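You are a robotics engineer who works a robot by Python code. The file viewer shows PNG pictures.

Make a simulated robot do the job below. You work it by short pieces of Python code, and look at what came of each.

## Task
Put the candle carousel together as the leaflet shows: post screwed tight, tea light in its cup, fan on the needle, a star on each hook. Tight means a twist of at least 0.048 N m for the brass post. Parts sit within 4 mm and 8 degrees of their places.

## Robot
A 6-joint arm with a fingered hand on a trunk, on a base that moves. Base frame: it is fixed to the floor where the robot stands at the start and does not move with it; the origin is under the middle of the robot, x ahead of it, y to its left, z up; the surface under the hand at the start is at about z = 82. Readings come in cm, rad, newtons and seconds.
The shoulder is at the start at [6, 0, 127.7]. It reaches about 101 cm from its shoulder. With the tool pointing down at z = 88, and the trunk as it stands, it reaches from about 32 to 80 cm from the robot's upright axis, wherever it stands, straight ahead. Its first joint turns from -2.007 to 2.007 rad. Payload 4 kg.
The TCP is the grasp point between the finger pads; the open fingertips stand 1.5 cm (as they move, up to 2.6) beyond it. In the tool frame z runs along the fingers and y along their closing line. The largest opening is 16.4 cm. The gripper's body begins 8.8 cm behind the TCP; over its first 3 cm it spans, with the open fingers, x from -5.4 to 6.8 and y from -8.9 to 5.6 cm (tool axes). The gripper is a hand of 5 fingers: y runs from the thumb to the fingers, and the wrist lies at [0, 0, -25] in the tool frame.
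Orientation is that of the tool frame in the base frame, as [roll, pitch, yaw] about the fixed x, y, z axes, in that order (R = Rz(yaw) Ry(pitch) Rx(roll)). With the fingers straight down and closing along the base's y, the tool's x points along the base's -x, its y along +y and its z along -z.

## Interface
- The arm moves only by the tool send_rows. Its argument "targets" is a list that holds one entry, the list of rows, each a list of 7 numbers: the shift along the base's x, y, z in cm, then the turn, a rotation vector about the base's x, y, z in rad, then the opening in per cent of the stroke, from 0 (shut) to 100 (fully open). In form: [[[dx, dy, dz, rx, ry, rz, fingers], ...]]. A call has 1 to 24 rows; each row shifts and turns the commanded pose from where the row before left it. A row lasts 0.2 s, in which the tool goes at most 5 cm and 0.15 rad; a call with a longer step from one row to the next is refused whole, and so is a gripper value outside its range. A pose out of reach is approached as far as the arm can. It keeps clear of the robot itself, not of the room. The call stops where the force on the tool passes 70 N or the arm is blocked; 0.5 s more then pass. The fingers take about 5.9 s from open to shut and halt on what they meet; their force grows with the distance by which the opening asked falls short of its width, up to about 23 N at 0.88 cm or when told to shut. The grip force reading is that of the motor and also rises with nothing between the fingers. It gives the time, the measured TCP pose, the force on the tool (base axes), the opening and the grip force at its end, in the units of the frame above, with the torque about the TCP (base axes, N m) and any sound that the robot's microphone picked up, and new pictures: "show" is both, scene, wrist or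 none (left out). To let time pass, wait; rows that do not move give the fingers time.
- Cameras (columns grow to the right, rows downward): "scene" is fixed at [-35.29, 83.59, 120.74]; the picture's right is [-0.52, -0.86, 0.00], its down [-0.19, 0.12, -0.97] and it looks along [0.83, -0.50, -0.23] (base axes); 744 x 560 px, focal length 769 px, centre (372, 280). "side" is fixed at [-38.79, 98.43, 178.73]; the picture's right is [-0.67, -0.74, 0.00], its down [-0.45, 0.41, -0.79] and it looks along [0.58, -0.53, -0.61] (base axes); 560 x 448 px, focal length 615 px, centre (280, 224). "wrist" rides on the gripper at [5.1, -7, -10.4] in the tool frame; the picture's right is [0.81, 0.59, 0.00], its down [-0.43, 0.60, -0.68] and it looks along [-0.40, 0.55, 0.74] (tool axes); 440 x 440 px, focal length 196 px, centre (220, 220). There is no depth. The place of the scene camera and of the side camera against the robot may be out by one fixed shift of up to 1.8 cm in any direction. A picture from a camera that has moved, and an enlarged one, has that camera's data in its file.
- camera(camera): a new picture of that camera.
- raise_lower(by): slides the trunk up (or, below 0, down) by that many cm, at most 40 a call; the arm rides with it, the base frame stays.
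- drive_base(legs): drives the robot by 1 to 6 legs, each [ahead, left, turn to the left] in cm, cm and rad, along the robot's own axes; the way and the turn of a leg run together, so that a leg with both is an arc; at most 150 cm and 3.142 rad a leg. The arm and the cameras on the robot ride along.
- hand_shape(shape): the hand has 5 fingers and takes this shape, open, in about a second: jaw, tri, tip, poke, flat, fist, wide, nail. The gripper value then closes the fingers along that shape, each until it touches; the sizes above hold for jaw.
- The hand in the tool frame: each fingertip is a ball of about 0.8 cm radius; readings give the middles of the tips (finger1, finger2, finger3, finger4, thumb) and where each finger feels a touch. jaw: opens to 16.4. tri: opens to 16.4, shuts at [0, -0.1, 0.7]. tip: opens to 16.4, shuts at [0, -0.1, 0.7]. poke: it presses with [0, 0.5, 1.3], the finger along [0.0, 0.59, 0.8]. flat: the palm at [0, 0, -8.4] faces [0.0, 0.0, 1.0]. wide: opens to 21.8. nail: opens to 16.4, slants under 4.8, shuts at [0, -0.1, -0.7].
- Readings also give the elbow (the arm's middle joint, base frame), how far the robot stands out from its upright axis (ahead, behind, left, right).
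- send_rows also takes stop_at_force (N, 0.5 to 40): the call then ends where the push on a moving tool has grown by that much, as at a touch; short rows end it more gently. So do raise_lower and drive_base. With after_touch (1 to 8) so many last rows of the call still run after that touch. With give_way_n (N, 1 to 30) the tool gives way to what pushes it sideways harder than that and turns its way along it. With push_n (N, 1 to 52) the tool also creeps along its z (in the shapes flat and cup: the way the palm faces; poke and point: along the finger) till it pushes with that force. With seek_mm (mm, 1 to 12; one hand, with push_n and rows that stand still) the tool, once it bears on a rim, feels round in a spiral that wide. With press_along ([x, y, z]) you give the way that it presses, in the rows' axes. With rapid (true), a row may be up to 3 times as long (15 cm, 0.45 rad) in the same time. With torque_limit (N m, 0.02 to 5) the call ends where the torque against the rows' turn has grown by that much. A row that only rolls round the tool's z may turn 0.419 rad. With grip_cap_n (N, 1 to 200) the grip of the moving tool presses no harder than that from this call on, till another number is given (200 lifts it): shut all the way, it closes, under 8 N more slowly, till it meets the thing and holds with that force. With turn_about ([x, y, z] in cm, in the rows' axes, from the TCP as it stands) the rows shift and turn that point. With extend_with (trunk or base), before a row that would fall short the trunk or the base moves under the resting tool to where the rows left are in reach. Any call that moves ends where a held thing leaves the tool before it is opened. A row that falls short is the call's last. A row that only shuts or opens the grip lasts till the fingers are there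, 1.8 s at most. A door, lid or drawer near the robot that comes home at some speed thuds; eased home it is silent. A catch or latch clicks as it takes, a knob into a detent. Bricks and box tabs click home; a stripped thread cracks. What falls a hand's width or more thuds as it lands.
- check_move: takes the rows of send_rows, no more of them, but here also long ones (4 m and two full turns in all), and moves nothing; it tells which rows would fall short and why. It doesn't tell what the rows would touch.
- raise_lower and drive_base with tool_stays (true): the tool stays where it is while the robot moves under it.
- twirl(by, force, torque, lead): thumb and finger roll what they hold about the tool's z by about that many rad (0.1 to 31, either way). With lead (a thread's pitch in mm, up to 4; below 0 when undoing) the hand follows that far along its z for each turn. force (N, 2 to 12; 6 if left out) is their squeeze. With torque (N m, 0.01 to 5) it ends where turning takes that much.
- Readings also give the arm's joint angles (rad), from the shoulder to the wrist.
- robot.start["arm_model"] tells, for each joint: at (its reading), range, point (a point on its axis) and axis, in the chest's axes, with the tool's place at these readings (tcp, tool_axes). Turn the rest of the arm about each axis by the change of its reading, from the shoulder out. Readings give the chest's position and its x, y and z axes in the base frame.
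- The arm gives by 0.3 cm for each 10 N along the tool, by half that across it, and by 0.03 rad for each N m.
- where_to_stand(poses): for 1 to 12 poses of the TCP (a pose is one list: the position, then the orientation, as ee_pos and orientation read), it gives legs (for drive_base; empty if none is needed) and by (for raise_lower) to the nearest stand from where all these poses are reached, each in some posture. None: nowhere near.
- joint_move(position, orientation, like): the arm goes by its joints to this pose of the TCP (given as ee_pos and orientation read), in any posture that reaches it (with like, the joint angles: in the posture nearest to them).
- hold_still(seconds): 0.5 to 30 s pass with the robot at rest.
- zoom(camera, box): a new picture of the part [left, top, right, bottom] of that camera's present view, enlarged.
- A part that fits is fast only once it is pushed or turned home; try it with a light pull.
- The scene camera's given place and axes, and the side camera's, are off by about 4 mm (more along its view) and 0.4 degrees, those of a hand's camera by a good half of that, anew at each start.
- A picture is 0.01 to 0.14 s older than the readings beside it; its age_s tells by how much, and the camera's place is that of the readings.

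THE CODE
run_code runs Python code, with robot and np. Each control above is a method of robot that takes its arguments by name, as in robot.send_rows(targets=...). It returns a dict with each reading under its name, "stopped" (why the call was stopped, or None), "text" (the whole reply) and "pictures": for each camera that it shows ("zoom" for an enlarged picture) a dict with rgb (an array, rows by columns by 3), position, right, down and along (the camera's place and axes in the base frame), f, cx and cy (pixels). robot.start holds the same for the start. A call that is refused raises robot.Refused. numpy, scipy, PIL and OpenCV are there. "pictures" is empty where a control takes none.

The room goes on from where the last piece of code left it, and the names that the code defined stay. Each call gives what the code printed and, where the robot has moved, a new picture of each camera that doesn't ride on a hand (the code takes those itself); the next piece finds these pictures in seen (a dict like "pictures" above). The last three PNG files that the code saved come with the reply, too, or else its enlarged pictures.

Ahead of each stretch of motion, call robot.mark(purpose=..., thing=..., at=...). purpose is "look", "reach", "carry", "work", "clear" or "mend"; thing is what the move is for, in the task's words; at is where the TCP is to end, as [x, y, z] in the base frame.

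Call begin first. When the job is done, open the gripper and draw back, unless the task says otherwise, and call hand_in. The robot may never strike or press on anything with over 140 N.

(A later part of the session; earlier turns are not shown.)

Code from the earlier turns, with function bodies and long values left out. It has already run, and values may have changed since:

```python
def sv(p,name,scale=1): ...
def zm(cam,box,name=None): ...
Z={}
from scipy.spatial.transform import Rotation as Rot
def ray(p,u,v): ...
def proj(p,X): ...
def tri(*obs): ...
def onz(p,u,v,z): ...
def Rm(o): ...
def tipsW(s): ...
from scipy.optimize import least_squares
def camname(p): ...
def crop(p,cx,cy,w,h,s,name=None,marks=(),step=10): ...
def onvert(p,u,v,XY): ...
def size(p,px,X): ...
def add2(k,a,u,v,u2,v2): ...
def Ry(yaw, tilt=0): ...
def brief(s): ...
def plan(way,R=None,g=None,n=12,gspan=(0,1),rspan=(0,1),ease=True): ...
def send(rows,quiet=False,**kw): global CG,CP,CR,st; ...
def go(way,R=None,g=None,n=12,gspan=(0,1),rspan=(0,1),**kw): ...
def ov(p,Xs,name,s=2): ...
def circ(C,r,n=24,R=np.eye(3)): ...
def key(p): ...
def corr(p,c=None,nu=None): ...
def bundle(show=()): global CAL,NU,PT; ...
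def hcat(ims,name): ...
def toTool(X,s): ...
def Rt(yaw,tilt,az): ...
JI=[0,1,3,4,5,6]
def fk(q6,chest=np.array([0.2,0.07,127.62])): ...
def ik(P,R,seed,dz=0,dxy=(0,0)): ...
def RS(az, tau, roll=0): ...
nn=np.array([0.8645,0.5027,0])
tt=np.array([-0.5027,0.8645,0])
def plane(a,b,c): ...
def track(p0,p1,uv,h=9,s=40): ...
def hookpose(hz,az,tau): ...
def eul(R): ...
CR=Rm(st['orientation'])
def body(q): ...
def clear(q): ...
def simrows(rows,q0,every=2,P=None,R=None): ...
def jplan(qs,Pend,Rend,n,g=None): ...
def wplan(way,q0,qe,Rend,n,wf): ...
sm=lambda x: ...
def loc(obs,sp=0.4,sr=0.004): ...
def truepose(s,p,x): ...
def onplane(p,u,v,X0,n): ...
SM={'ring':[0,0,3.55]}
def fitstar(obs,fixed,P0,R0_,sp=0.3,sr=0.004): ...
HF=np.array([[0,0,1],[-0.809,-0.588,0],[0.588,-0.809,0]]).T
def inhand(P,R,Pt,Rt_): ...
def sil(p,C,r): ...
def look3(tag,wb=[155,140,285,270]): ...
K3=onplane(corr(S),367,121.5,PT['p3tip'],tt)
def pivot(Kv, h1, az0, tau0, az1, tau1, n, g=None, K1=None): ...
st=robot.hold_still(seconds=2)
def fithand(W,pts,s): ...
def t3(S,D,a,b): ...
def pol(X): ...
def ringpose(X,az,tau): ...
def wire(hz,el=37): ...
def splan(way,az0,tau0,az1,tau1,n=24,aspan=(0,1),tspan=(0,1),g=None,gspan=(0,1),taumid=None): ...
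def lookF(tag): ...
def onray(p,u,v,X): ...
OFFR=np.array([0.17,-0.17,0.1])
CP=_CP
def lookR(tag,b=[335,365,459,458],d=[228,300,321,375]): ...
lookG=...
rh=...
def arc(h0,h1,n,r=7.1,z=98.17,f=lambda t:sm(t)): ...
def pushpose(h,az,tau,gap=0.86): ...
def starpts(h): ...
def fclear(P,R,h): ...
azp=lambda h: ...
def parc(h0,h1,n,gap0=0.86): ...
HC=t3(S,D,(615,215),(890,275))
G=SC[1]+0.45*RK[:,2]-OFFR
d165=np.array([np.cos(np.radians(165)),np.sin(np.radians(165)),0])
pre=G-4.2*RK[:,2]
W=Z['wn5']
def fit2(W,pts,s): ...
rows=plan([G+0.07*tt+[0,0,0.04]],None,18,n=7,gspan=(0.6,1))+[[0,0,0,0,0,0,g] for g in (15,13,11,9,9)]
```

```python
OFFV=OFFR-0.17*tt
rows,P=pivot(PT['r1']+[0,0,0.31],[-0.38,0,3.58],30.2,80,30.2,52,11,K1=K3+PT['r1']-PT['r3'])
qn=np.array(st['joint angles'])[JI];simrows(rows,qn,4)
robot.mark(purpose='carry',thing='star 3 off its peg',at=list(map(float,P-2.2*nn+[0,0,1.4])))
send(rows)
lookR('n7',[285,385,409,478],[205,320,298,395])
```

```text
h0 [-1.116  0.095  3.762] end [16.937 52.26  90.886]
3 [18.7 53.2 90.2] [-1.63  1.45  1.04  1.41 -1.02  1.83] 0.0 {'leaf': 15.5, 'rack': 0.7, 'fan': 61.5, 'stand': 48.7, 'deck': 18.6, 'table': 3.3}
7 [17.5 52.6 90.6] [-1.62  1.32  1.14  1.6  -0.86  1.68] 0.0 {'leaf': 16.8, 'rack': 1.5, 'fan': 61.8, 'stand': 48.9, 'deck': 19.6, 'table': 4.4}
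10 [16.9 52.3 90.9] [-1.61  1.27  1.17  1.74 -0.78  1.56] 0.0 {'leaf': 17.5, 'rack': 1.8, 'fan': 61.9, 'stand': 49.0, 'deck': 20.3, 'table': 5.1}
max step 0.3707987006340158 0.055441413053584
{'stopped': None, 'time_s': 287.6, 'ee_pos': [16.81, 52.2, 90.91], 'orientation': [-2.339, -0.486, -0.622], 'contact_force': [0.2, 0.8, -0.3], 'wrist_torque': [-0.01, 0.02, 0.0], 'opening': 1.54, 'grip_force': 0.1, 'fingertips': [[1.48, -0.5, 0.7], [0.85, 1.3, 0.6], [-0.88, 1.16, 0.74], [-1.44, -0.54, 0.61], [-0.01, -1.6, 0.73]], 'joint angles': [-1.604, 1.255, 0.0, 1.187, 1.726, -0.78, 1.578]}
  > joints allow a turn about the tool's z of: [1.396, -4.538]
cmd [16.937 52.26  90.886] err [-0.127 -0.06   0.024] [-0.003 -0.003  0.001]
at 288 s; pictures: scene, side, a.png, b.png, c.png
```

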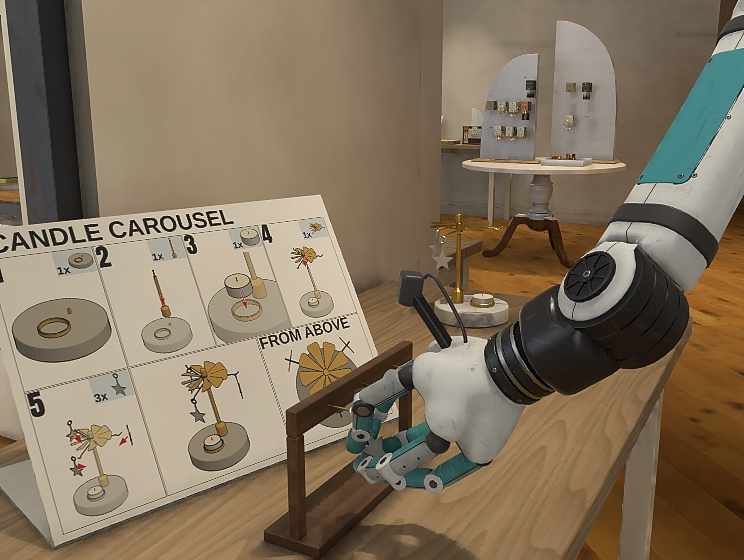

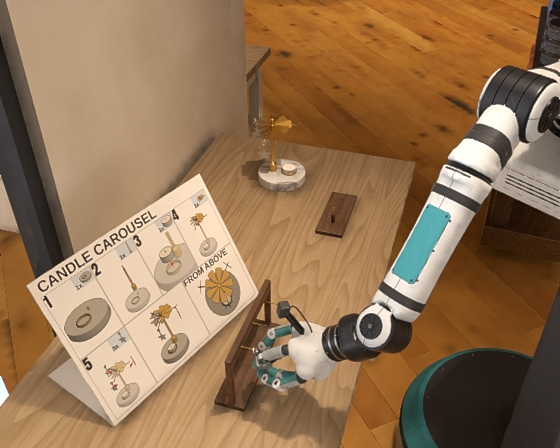

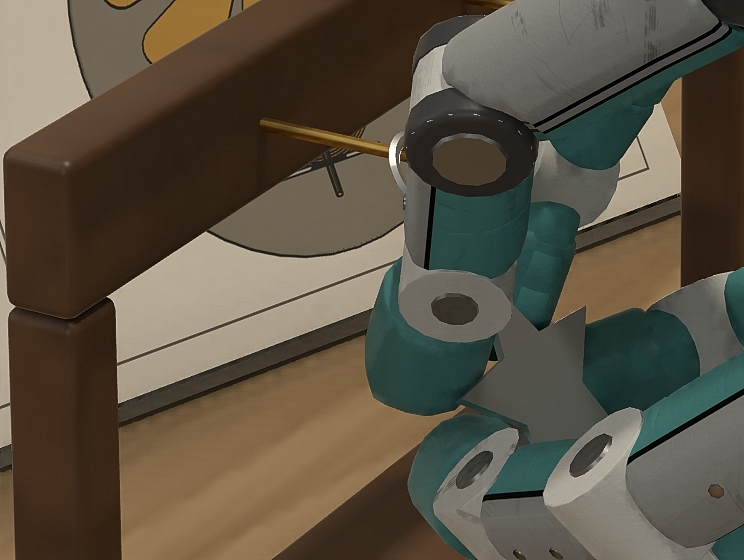

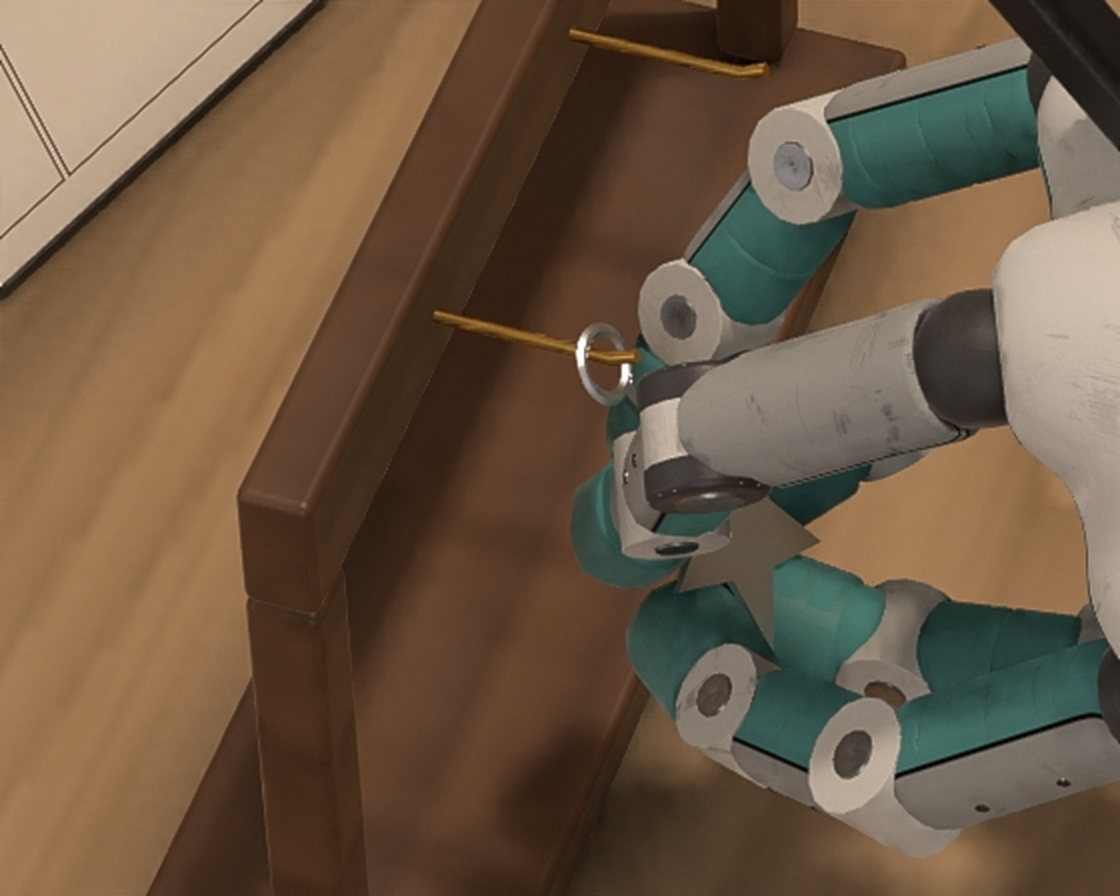

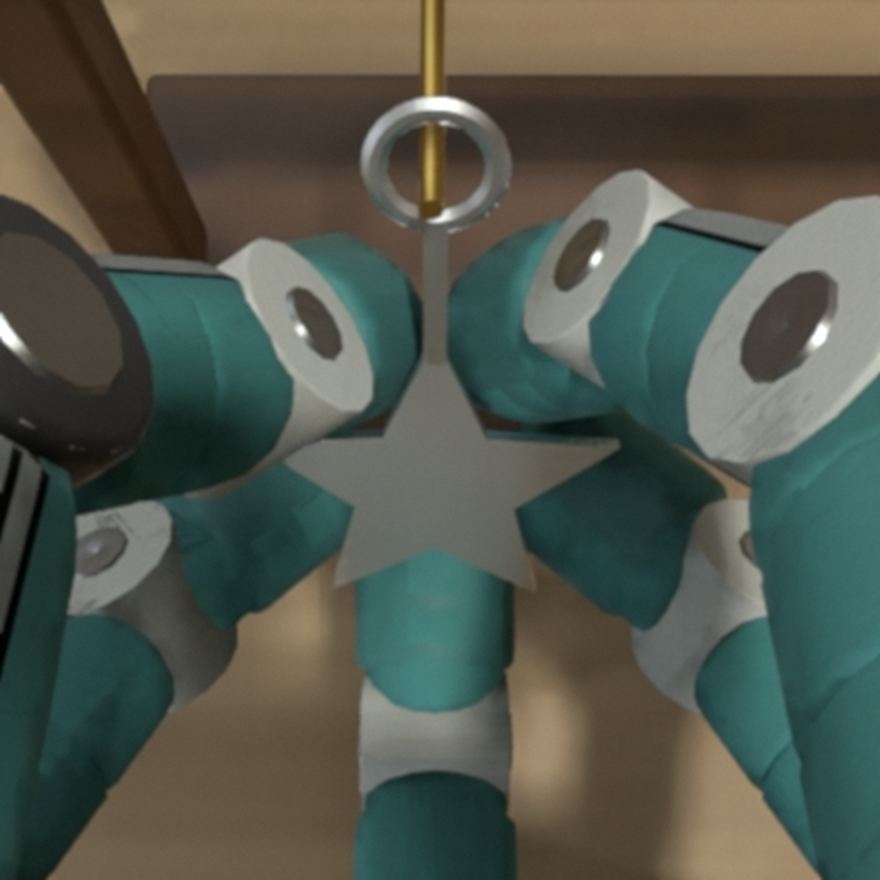

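```python
send(splan([CP-0.4*nn+[0,0,0.17],CP-0.95*nn+[0,0,0.42],CP-2.2*nn+[0,0,1.4]],30.2,52,30.2,47,9,tspan=(0.55,1)))
Z['n8_sc']=zm('scene',[400,190,524,283],'a.png')
Z['n8_sd']=zm('side',[226,100,319,175]);sv(Z['n8_sd'],'b.png',2)
Z['wn8']=zm('wrist',[155,115,285,245]);sv(Z['wn8'],'c.png',2)
```

```text
{'stopped': None, 'time_s': 289.8, 'ee_pos': [14.94, 51.09, 92.33], 'orientation': [-2.427, -0.451, -0.583], 'contact_force': [-0.1, -0.3, -0.1], 'wrist_torque': [0.0, 0.01, 0.01], 'opening': 1.54, 'grip_force': 0.0, 'fingertips': [[1.48, -0.5, 0.7], [0.85, 1.3, 0.6], [-0.88, 1.16, 0.74], [-1.44, -0.54, 0.61], [-0.01, -1.6, 0.73]], 'joint angles': [-1.616, 1.176, 0.0, 1.253, 1.85, -0.744, 1.484]}
  > joints allow a turn about the tool's z of: [1.396, -4.363]
cmd [15.035 51.155 92.286] err [-0.095 -0.065  0.044] [-0.004 -0.006  0.001]
at 290 s; pictures: scene, side, a.png, b.png, c.png
```

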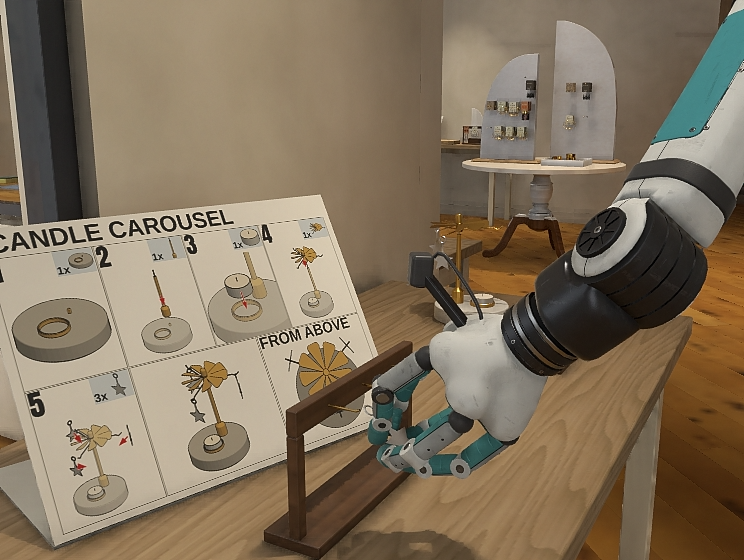

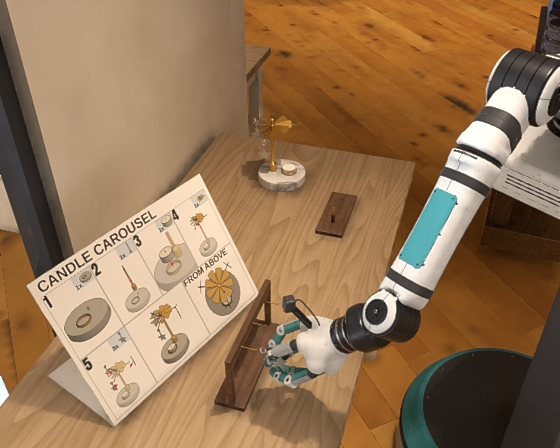

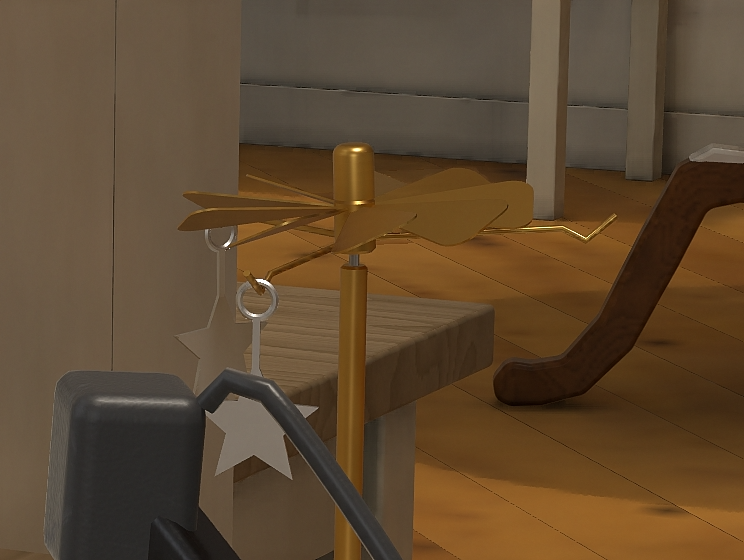

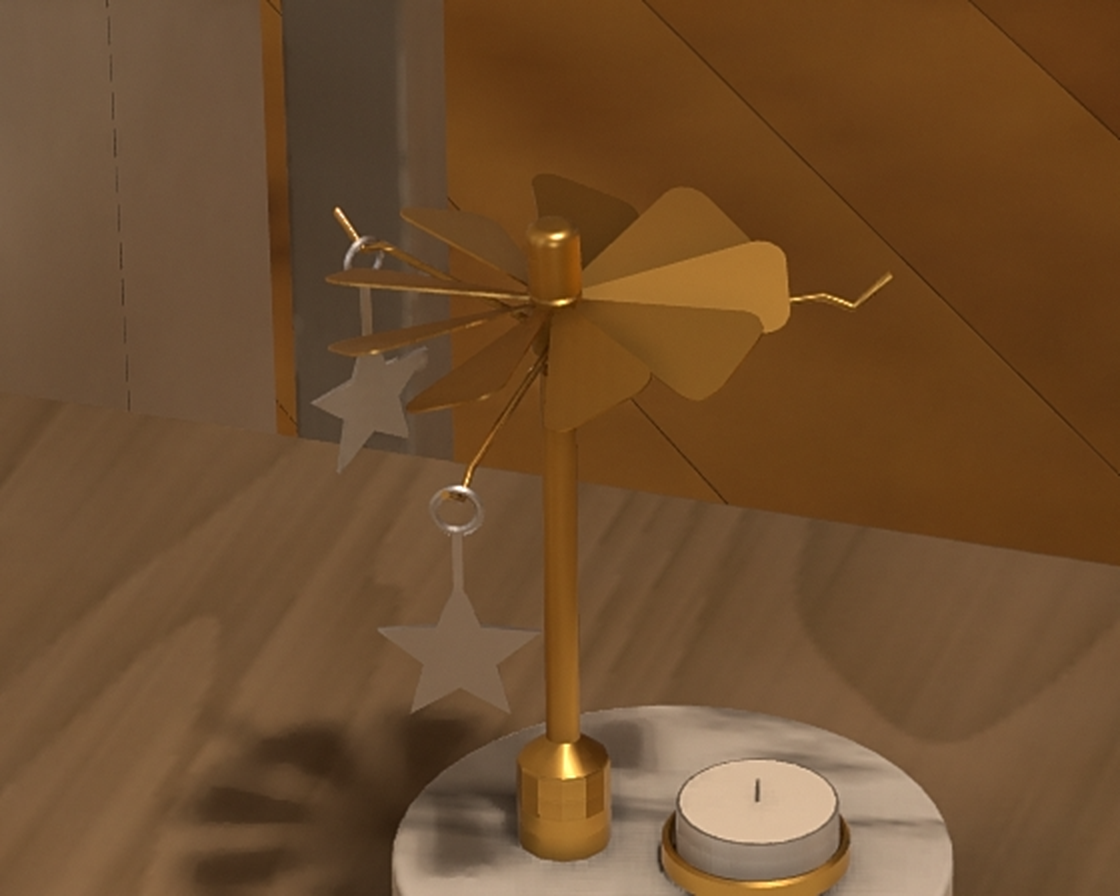

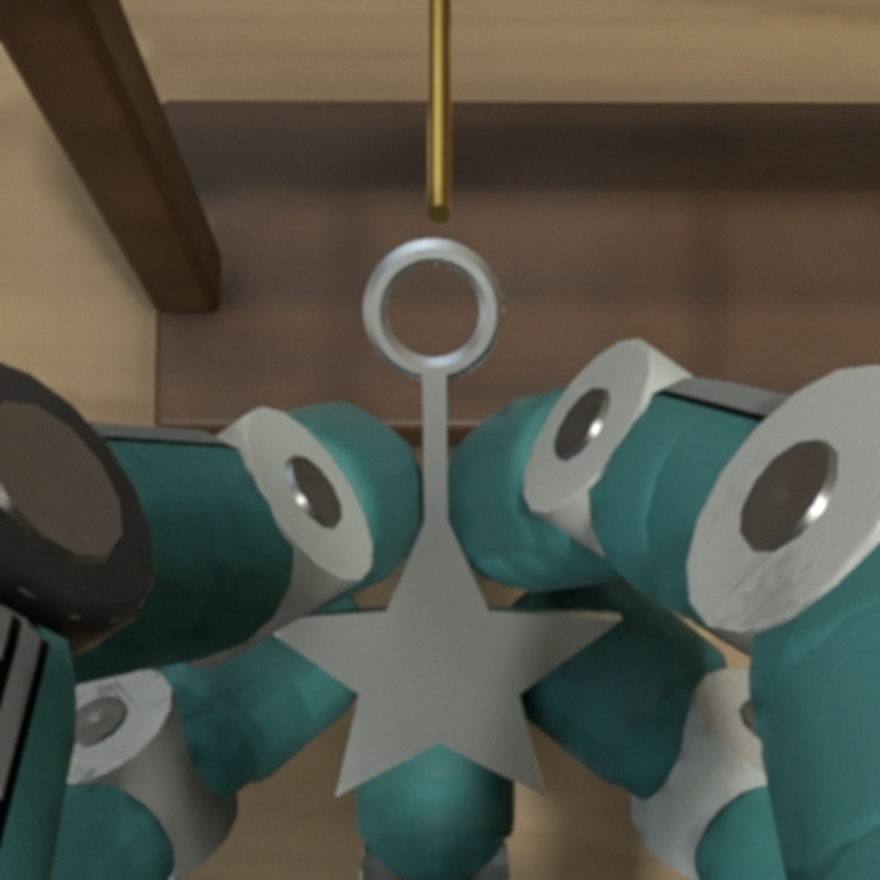

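```python
rh3,_=fithand(Z['wn8'],[('R',623,617),('L',273,634),('BL',335,798),('BR',545,794),('NL',357,694),('NR',521,694),('UL',387,610),('UR',490,609),('NB',441,743),('ring',433,308)],st)
Rf=RS(43,57)
Ptip=np.array([65.802,-6.412,96.249])+HC-np.array([67.622,-4.932,98.589])-Rf@HF@(rh3-rh)
Pc=Ptip+0.8*wire(239.4);print(Ptip,Pc)
rows=splan([[21,38,95],[42,17,98.5],[57.5,-3.8,98.6],[63.3,-7.3,97.8],Pc],30.2,47,43,57,24,aspan=(0.45,1),tspan=(0.1,0.9))
qn=np.array(st['joint angles'])[JI];simrows(rows,qn,1)
print(np.linalg.norm(np.array(rows)[:,:3],axis=1).round(2))
print(robot.check_move(targets=[rows])['text'][:200])
```

```text
star in hand [-0.094 -0.21  -0.303  2.397 12.575  0.042] ring [ 0.678 -0.181  3.162] res [-0.3 -1.3 -8.  -4.8  1.7  1.5  1.1  0.3  2.3  1.3 -0.  -1.   1.   0.6
  0.6 -0.3  0.6  0.2  1.3  2.9 -3. ]
[65.589 -6.57  96.807] [65.264 -7.12  97.288]
0 [15.5 49.6 92.6] [-1.61  1.14  1.32  1.82 -0.73  1.53] 0.0 {'leaf': 20.1, 'rack': 4.1, 'fan': 61.2, 'stand': 47.9, 'deck': 20.9, 'table': 7.1}
1 [16.1 47.8 93. ] [-1.6   1.1   1.41  1.76 -0.71  1.59] 0.0 {'leaf': 20.1, 'rack': 4.5, 'fan': 59.5, 'stand': 46.1, 'deck': 20.7, 'table': 7.5}
2 [17.  45.6 93.5] [-1.59  1.05  1.51  1.69 -0.7   1.67] 0.0 {'leaf': 19.9, 'rack': 4.8, 'fan': 57.5, 'stand': 44.0, 'deck': 20.5, 'table': 8.0}
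3 [18.1 43.2 94. ] [-1.57  0.99  1.61  1.61 -0.69  1.75] 0.0 {'leaf': 19.7, 'rack': 5.1, 'fan': 55.2, 'stand': 41.5, 'deck': 19.9, 'table': 8.5}
4 [19.4 40.7 94.5] [-1.55  0.94  1.72  1.52 -0.68  1.84] 0.0 {'leaf': 19.2, 'rack': 5.2, 'fan': 52.6, 'stand': 38.8, 'deck': 18.9, 'table': 9.0}
5 [21.1 37.9 95. ] [-1.52  0.89  1.82  1.41 -0.68  1.93] 0.0 {'leaf': 18.5, 'rack': 5.1, 'fan': 49.7, 'stand': 35.8, 'deck': 17.6, 'table': 9.5}
6 [23.2 35.  95.6] [-1.47  0.84  1.92  1.3  -0.69  2.03] 0.0 {'leaf': 17.5, 'rack': 4.8, 'fan': 46.3, 'stand': 32.5, 'deck': 15.6, 'table': 10.0}
7 [26.  32.  96.3] [-1.4   0.8   2.02  1.17 -0.69  2.11] 0.0 {'leaf': 15.9, 'rack': 5.3, 'fan': 42.4, 'stand': 28.8, 'deck': 13.7, 'table': 10.6}
8 [29.3 28.9 96.9] [-1.32  0.76  2.1   1.02 -0.69  2.19] 0.0 {'leaf': 14.2, 'rack': 7.3, 'fan': 38.0, 'stand': 24.8, 'deck': 11.3, 'table': 11.3}
9 [32.9 25.7 97.6] [-1.21  0.72  2.16  0.86 -0.7   2.26] 0.0 {'leaf': 13.3, 'rack': 10.1, 'fan': 33.3, 'stand': 20.7, 'deck': 8.6, 'table': 11.9}
10 [36.6 22.5 98.1] [-1.1   0.7   2.22  0.7  -0.71  2.33] 0.0 {'leaf': 13.5, 'rack': 13.9, 'fan': 28.6, 'stand': 16.8, 'deck': 6.9, 'table': 12.4}
11 [40.1 19.1 98.4] [-0.97  0.68  2.26  0.52 -0.73  2.39] 0.0 {'leaf': 15.1, 'rack': 18.0, 'fan': 24.1, 'stand': 13.2, 'deck': 6.5, 'table': 12.7}
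12 [43.1 15.6 98.5] [-0.84  0.68  2.29  0.33 -0.75  2.44] 0.0 {'leaf': 17.5, 'rack': 22.3, 'fan': 19.9, 'stand': 10.1, 'deck': 7.5, 'table': 12.7}
13 [45.9 11.8 98.5] [-0.7   0.67  2.31  0.15 -0.78  2.49] 0.0 {'leaf': 20.7, 'rack': 26.9, 'fan': 15.9, 'stand': 7.8, 'deck': 9.6, 'table': 12.7}
14 [48.6  7.8 98.6] [-0.55  0.68  2.32 -0.04 -0.8   2.52] 0.0 {'leaf': 24.5, 'rack': 31.7, 'fan': 12.5, 'stand': 6.9, 'deck': 12.4, 'table': 12.7}
15 [51.1  3.9 98.6] [-0.41  0.69  2.31 -0.23 -0.81  2.55] 0.0 {'leaf': 28.4, 'rack': 36.3, 'fan': 9.6, 'stand': 7.7, 'deck': 14.9, 'table': 12.7}
16 [53.5  0.5 98.6] [-0.28  0.7   2.28 -0.4  -0.81  2.59] 0.0 {'leaf': 31.9, 'rack': 40.4, 'fan': 7.2, 'stand': 9.6, 'deck': 17.2, 'table': 12.7}
17 [55.7 -2.2 98.6] [-0.19  0.72  2.23 -0.54 -0.8   2.64] 0.0 {'leaf': 34.9, 'rack': 43.9, 'fan': 5.3, 'stand': 11.9, 'deck': 19.3, 'table': 12.6}
18 [57.9 -4.1 98.6] [-0.12  0.74  2.17 -0.67 -0.79  2.68] 0.0 {'leaf': 37.2, 'rack': 46.7, 'fan': 4.0, 'stand': 14.1, 'deck': 21.2, 'table': 12.6}
19 [59.9 -5.7 98.4] [-0.06  0.77  2.1  -0.77 -0.78  2.74] 0.0 {'leaf': 39.2, 'rack': 49.2, 'fan': 2.9, 'stand': 16.1, 'deck': 22.7, 'table': 12.4}
20 [61.8 -6.9 98.1] [-0.03  0.81  2.04 -0.86 -0.78  2.78] 0.0 {'leaf': 40.8, 'rack': 51.1, 'fan': 2.1, 'stand': 17.7, 'deck': 24.1, 'table': 12.1}
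21 [63.3 -7.3 97.8] [-0.01  0.84  1.98 -0.92 -0.77  2.82] 0.0 {'leaf': 41.6, 'rack': 52.2, 'fan': 1.4, 'stand': 18.8, 'deck': 25.3, 'table': 11.8}
22 [64.4 -7.3 97.5] [-0.01  0.86  1.93 -0.96 -0.76  2.85] 0.0 {'leaf': 41.9, 'rack': 52.8, 'fan': 0.8, 'stand': 19.5, 'deck': 26.0, 'table': 11.5}
23 [65.3 -7.1 97.3] [-0.    0.88  1.9  -0.98 -0.75  2.88] 0.0 {'leaf': 42.1, 'rack': 53.2, 'fan': 0.2, 'stand': 19.9, 'deck': 26.5, 'table': 11.2}
max step 4.940111609285923 0.023104068643537583
[1.64 2.   2.34 2.67 2.98 3.26 3.65 4.15 4.57 4.85 4.94 4.84 4.63 4.77
 4.81 4.59 4.15 3.54 2.9  2.61 2.18 1.58 1.17 0.91]
every row is in reach
fingertips at the last pose, as now bent (base frame): [[66.8, -7.0, 98.0], [66.4, -8.2, 96.5], [65.0, -7.4, 95.7], [64.4, -6.0, 96.6], [65.5, -5.7, 98.0]]
at 290 s; pictures: scene, side
```

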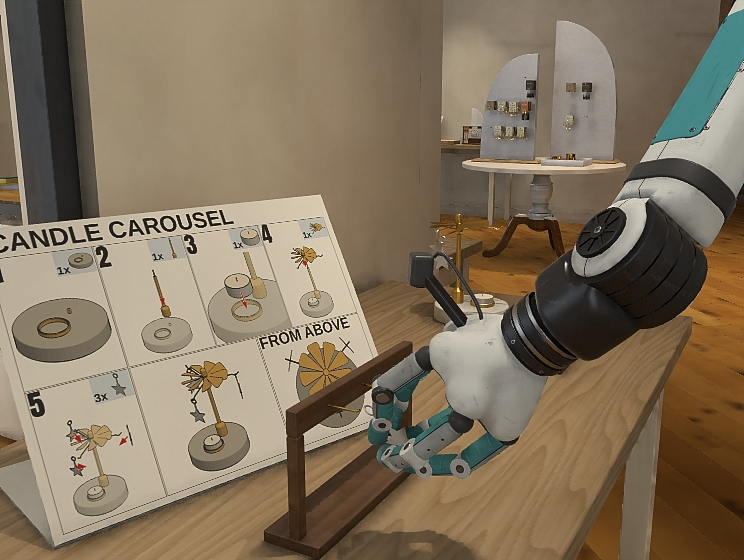

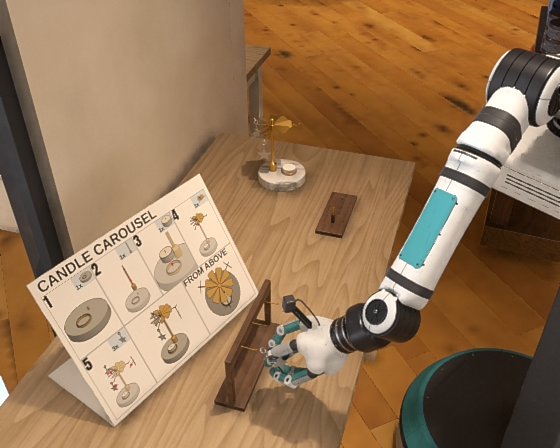

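```python
rh3,_=fithand(Z['wn8'],[('R',623,617),('BL',335,798),('BR',545,794),('NL',357,694),('NR',521,694),('UL',387,610),('UR',490,609),('NB',441,743),('ring',433,308)],st)
Rf2=RS(42,57)
Ptip=np.array([65.802,-6.412,96.249])+HC-np.array([67.622,-4.932,98.589])+Rf@HF@rh-Rf2@HF@rh3
Pc=Ptip+0.8*wire(239.4);print(Ptip,Pc)
rows=splan([[21,38,95],[42,17,98.5],[57.5,-3.8,98.6],[63.4,-7.2,97.6],Pc],30.2,47,42,57,24,aspan=(0.45,1),tspan=(0.1,0.9))
m=np.linalg.norm(np.array(rows)[:,:3],axis=1).max();print(m)
assert m<5 and np.linalg.norm(rh3-rh)<0.3
robot.mark(purpose='carry',thing='star 3 onto its hook',at=list(map(float,Ptip-1.1*wire(239.4))))
send(rows)
lookG('n9')
```

```text
star in hand [-0.299 -0.189 -0.115  0.565 10.239 -0.287] ring [ 0.332 -0.165  3.379] res [ 1.  -0.2 -0.4 -0.2  0.8  0.5  0.3  0.4 -0.4 -0.7 -0.8 -0.  -0.  -0.2
 -0.7 -0.2  0.2  0.3 -1.1]
[65.702 -6.434 96.436] [65.377 -6.984 96.917]
4.948302625757322
{'stopped': None, 'time_s': 295.6, 'ee_pos': [65.1, -7.08, 97.14], 'orientation': [-2.25, -0.518, -0.459], 'contact_force': [0.3, -0.6, -0.5], 'wrist_torque': [0.01, -0.01, -0.01], 'opening': 1.54, 'grip_force': 0.1, 'fingertips': [[1.48, -0.5, 0.7], [0.85, 1.3, 0.6], [-0.88, 1.16, 0.74], [-1.44, -0.54, 0.61], [-0.01, -1.6, 0.73]], 'joint angles': [-0.012, 0.876, 0.0, 1.908, -0.944, -0.75, 2.855]}
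  > joints allow a turn about the tool's z of: [0.175, -5.76]
cmd [65.377 -6.984 96.917] err [-0.277 -0.096  0.223] [-0.003 -0.001  0.001]
at 296 s; pictures: scene, side, a.png, b.png, c.png
```

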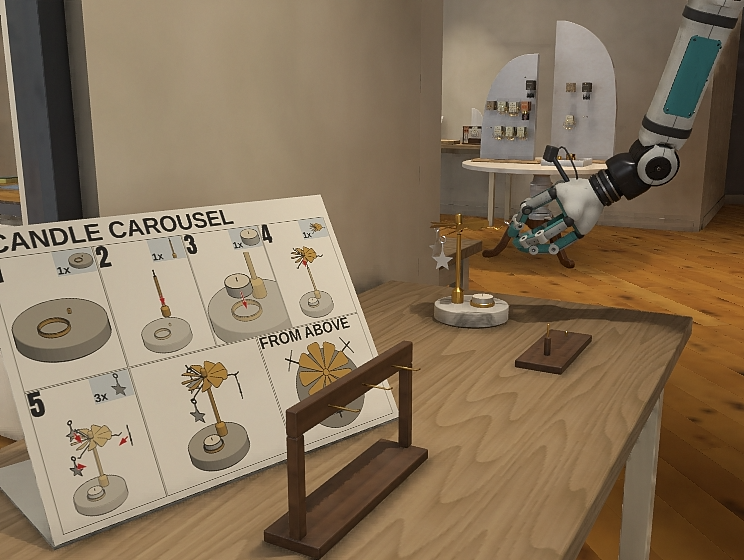

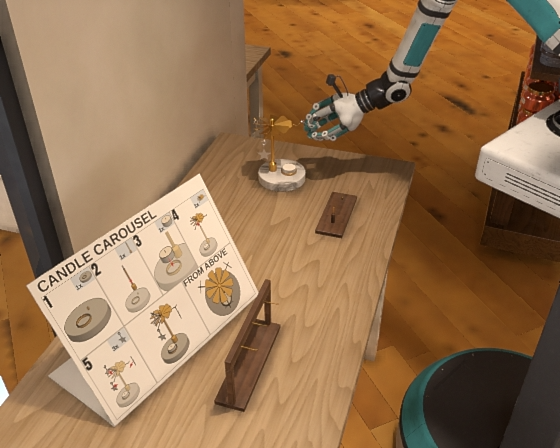

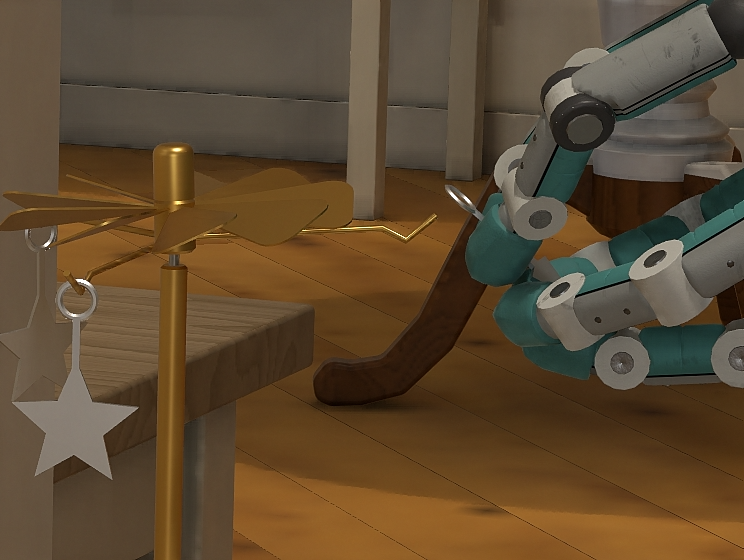

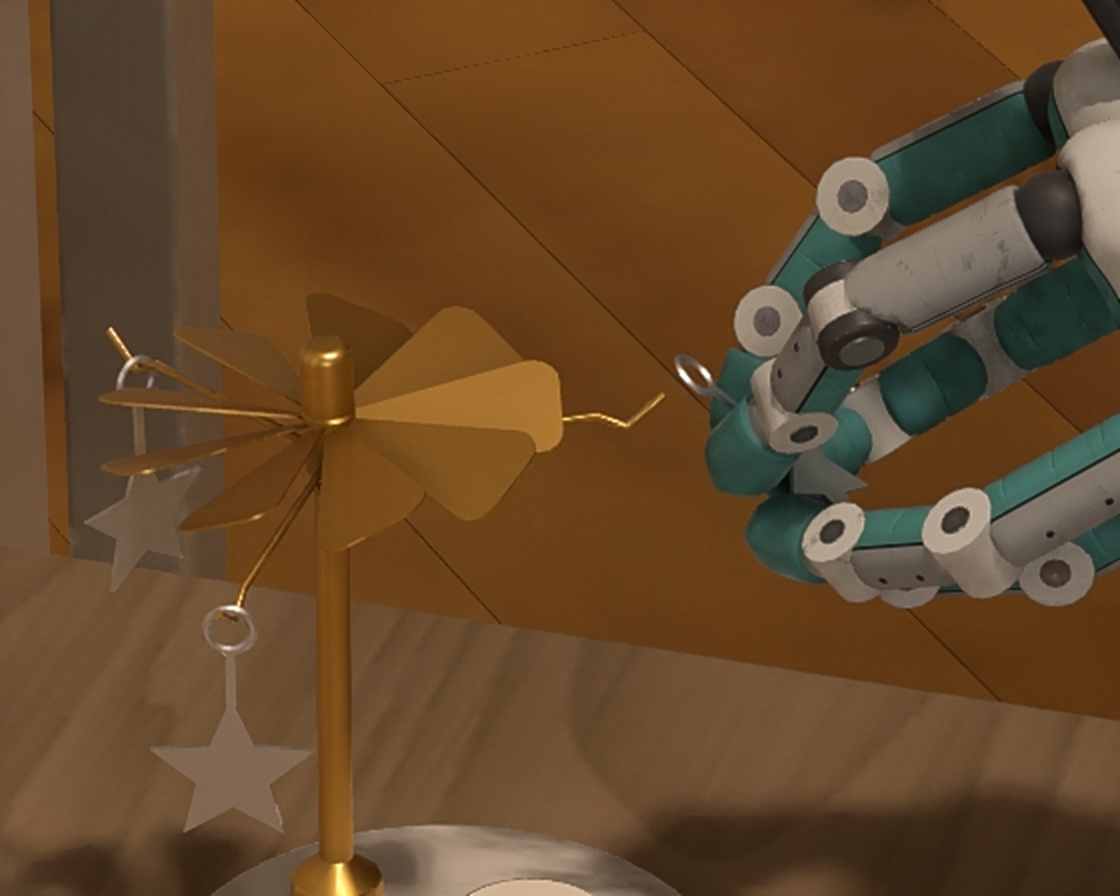

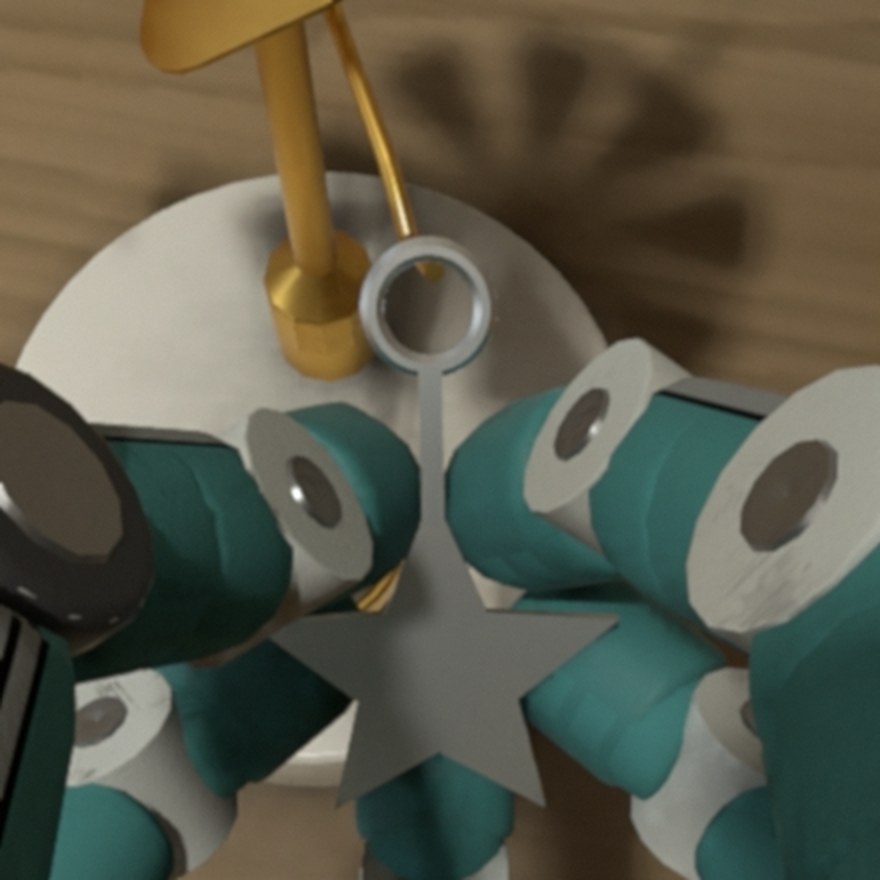

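```python
S,D,W=Z['n9_sc'],Z['n9_sd'],Z['wn9']
o={}
for name,a,b,c in [('ring',(461,199),(692,375),(426,305)),('tip',(435,215),(662,395),(431,268)),('V',(406,239),(625,425),(407,238))]:
    X=t3(S,D,a,b);Y=onray(W,*c,X);T3=tri((corr(S),*a),(corr(D),b[0]/2,b[1]/2),(corr(W,None,{}),c[0]/2,c[1]/2));o[name]=(X,Y,T3[0]);print(name,X,Y,T3)
for i in range(3): print(o['tip'][i]-o['ring'][i],o['V'][i]-o['ring'][i])
rh3,_=fithand(W,[('R',619,620),('BL',335,809),('BR',547,808),('NL',355,701),('NR',520,699),('UL',386,612),('UR',486,609),('NB',440,753),('ring',426,305)],st)
```

```text
ring [67.166 -5.411 99.307] [67.145 -5.442 99.285] (array([67.165, -5.426, 99.296]), array([0.029, 0.048, 0.028]))
tip [67.605 -4.863 98.829] [67.675 -5.015 98.796] (array([67.708, -4.975, 98.771]), array([0.037, 0.024, 0.031]))
V [68.128 -4.23  98.103] [68.105 -4.289 98.064] (array([68.138, -4.263, 98.08 ]), array([0.022, 0.027, 0.044]))
[ 0.439  0.548 -0.478] [ 0.963  1.181 -1.204]
[ 0.53   0.428 -0.489] [ 0.961  1.153 -1.221]
[ 0.543  0.452 -0.525] [ 0.973  1.164 -1.216]
star in hand [-0.081 -0.235 -0.139 -1.579 16.355 -1.637] ring [ 0.921 -0.162  3.266] res [ 1.4 -0.6 -0.4  0.4  0.5  0.3  0.7 -0.4 -0.6 -0.1 -1.5 -0.3  0.3  0.7
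 -0.5 -0.7  0.   0.4 -1.4]
at 296 s; pictures: none, as the robot has not moved
```

```python
go([CP+[0.51,0.42,-0.47],CP+[0.9,1.05,-1.1]],None,None,n=8)
lookG('o1')
```

```text
{'stopped': None, 'time_s': 297.6, 'ee_pos': [66.21, -5.97, 95.76], 'orientation': [-2.25, -0.518, -0.459], 'contact_force': [-0.1, -0.3, -1.3], 'wrist_torque': [0.01, 0.03, 0.01], 'opening': 1.54, 'grip_force': 0.0, 'fingertips': [[1.48, -0.5, 0.7], [0.85, 1.3, 0.6], [-0.88, 1.16, 0.74], [-1.44, -0.54, 0.61], [-0.01, -1.6, 0.73]], 'joint angles': [-0.033, 0.918, 0.0, 1.859, -0.925, -0.74, 2.859]}
  > joints allow a turn about the tool's z of: [0.175, -5.76]
cmd [66.277 -5.934 95.817] err [-0.067 -0.036 -0.057] [-0.003 -0.001  0.001]
at 298 s; pictures: scene, side, a.png, b.png, c.png
```

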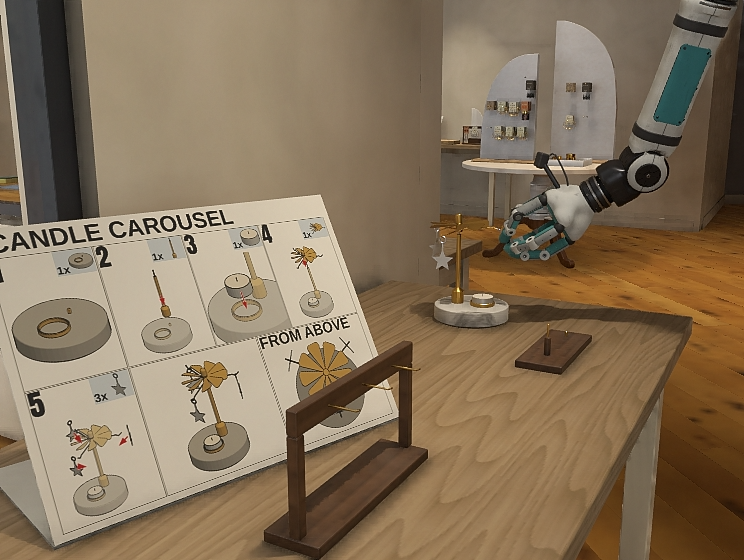

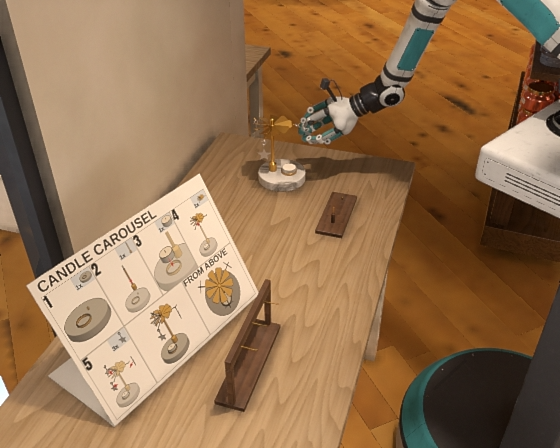

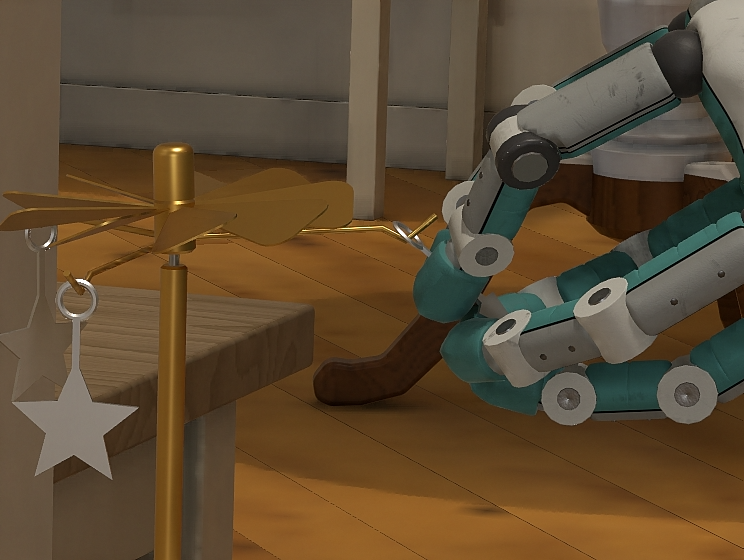

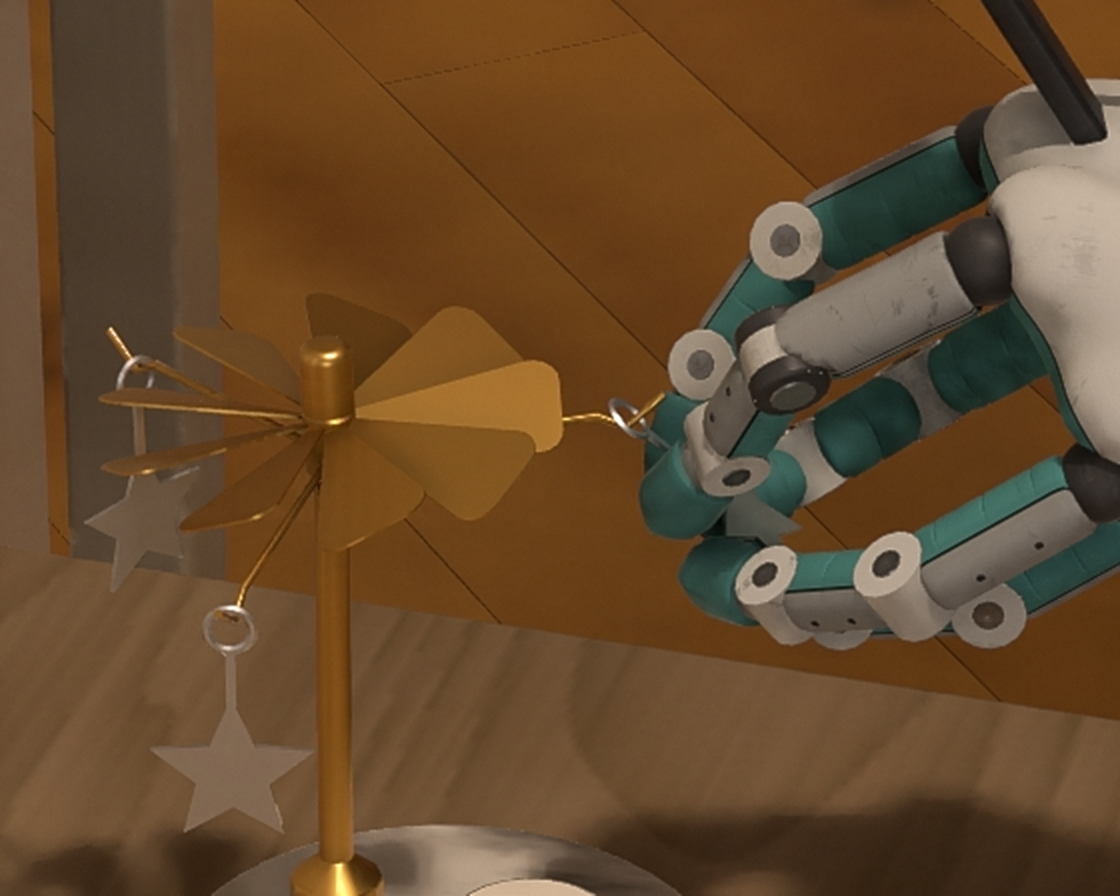

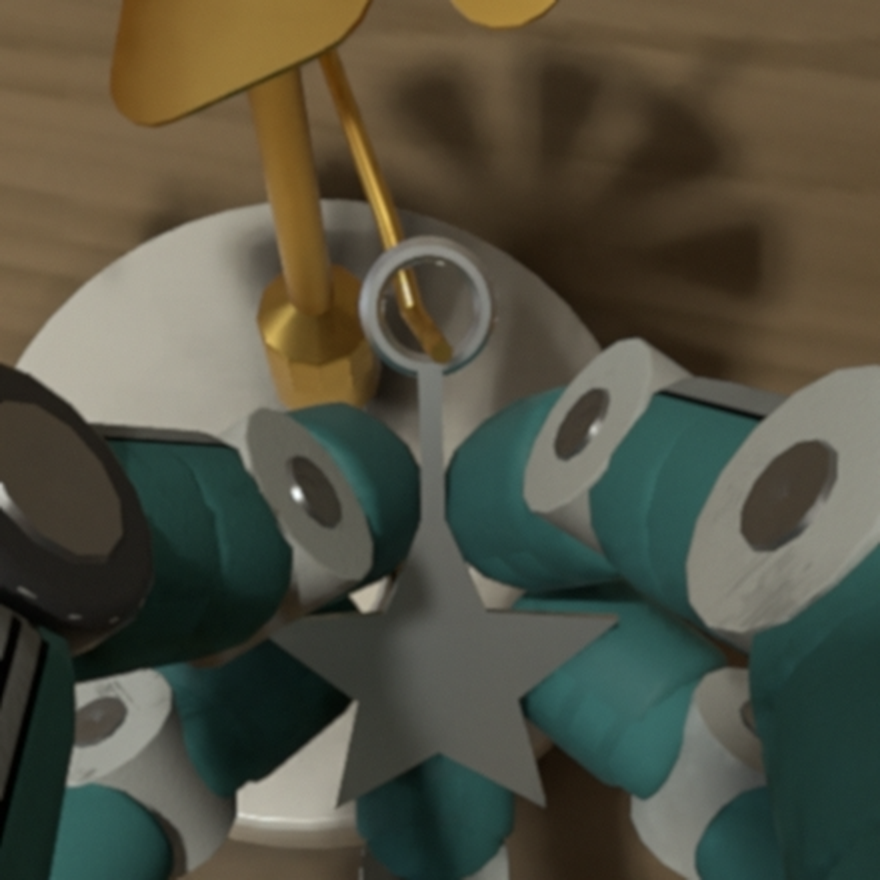

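```python
OFFV=np.zeros(3)
V=np.array([67.99,-4.32,98.06])
h0=(CR@HF).T@(V-CP);print(h0)
W=Z['wo1'];Pm=np.array(st['ee_pos']);Rh=Rm(st['orientation'])@HF
hv=Rh.T@(onray(W,410,308,o['V'][0])-Pm);print(hv)
assert np.linalg.norm(hv-h0)<0.45
V=CP+CR@HF@np.array([h0[0],hv[1],h0[2]])
rows,P=pivot(V,[-0.8,-0.1,3.88],42,57,46,75,10)
rows[-2][6]=11;rows[-1][6]=13
rows+=[[0,0,0,0,0,0,g] for g in (15,18,21,23)]
send(rows)
lookG('o2')
```

```text
[0.752 0.054 3.163]
[ 0.774 -0.067  3.133]
h0 [ 0.752 -0.067  3.163] end [67.838 -4.507 94.105]
{'stopped': None, 'time_s': 301.3, 'ee_pos': [67.75, -4.67, 94.05], 'orientation': [-1.892, -0.606, -0.587], 'contact_force': [0.5, 0.1, -0.8], 'wrist_torque': [0.0, 0.01, 0.01], 'opening': 3.79, 'grip_force': 0.1, 'fingertips': [[2.49, -0.79, 0.65], [1.59, 2.17, 0.57], [-1.46, 2.2, 0.74], [-2.61, -0.91, 0.59], [-0.07, -2.72, 0.66]], 'joint angles': [0.005, 1.152, 0.0, 1.71, -0.881, -1.122, 2.733]}
  > mean force: [-0.09, 0.03, 0.19]
  > joints allow a turn about the tool's z of: [0.175, -5.76]
cmd [67.838 -4.507 94.105] err [-0.088 -0.163 -0.055] [-0.002 -0.001 -0.006]
at 301 s; pictures: scene, side, a.png, b.png, c.png
```

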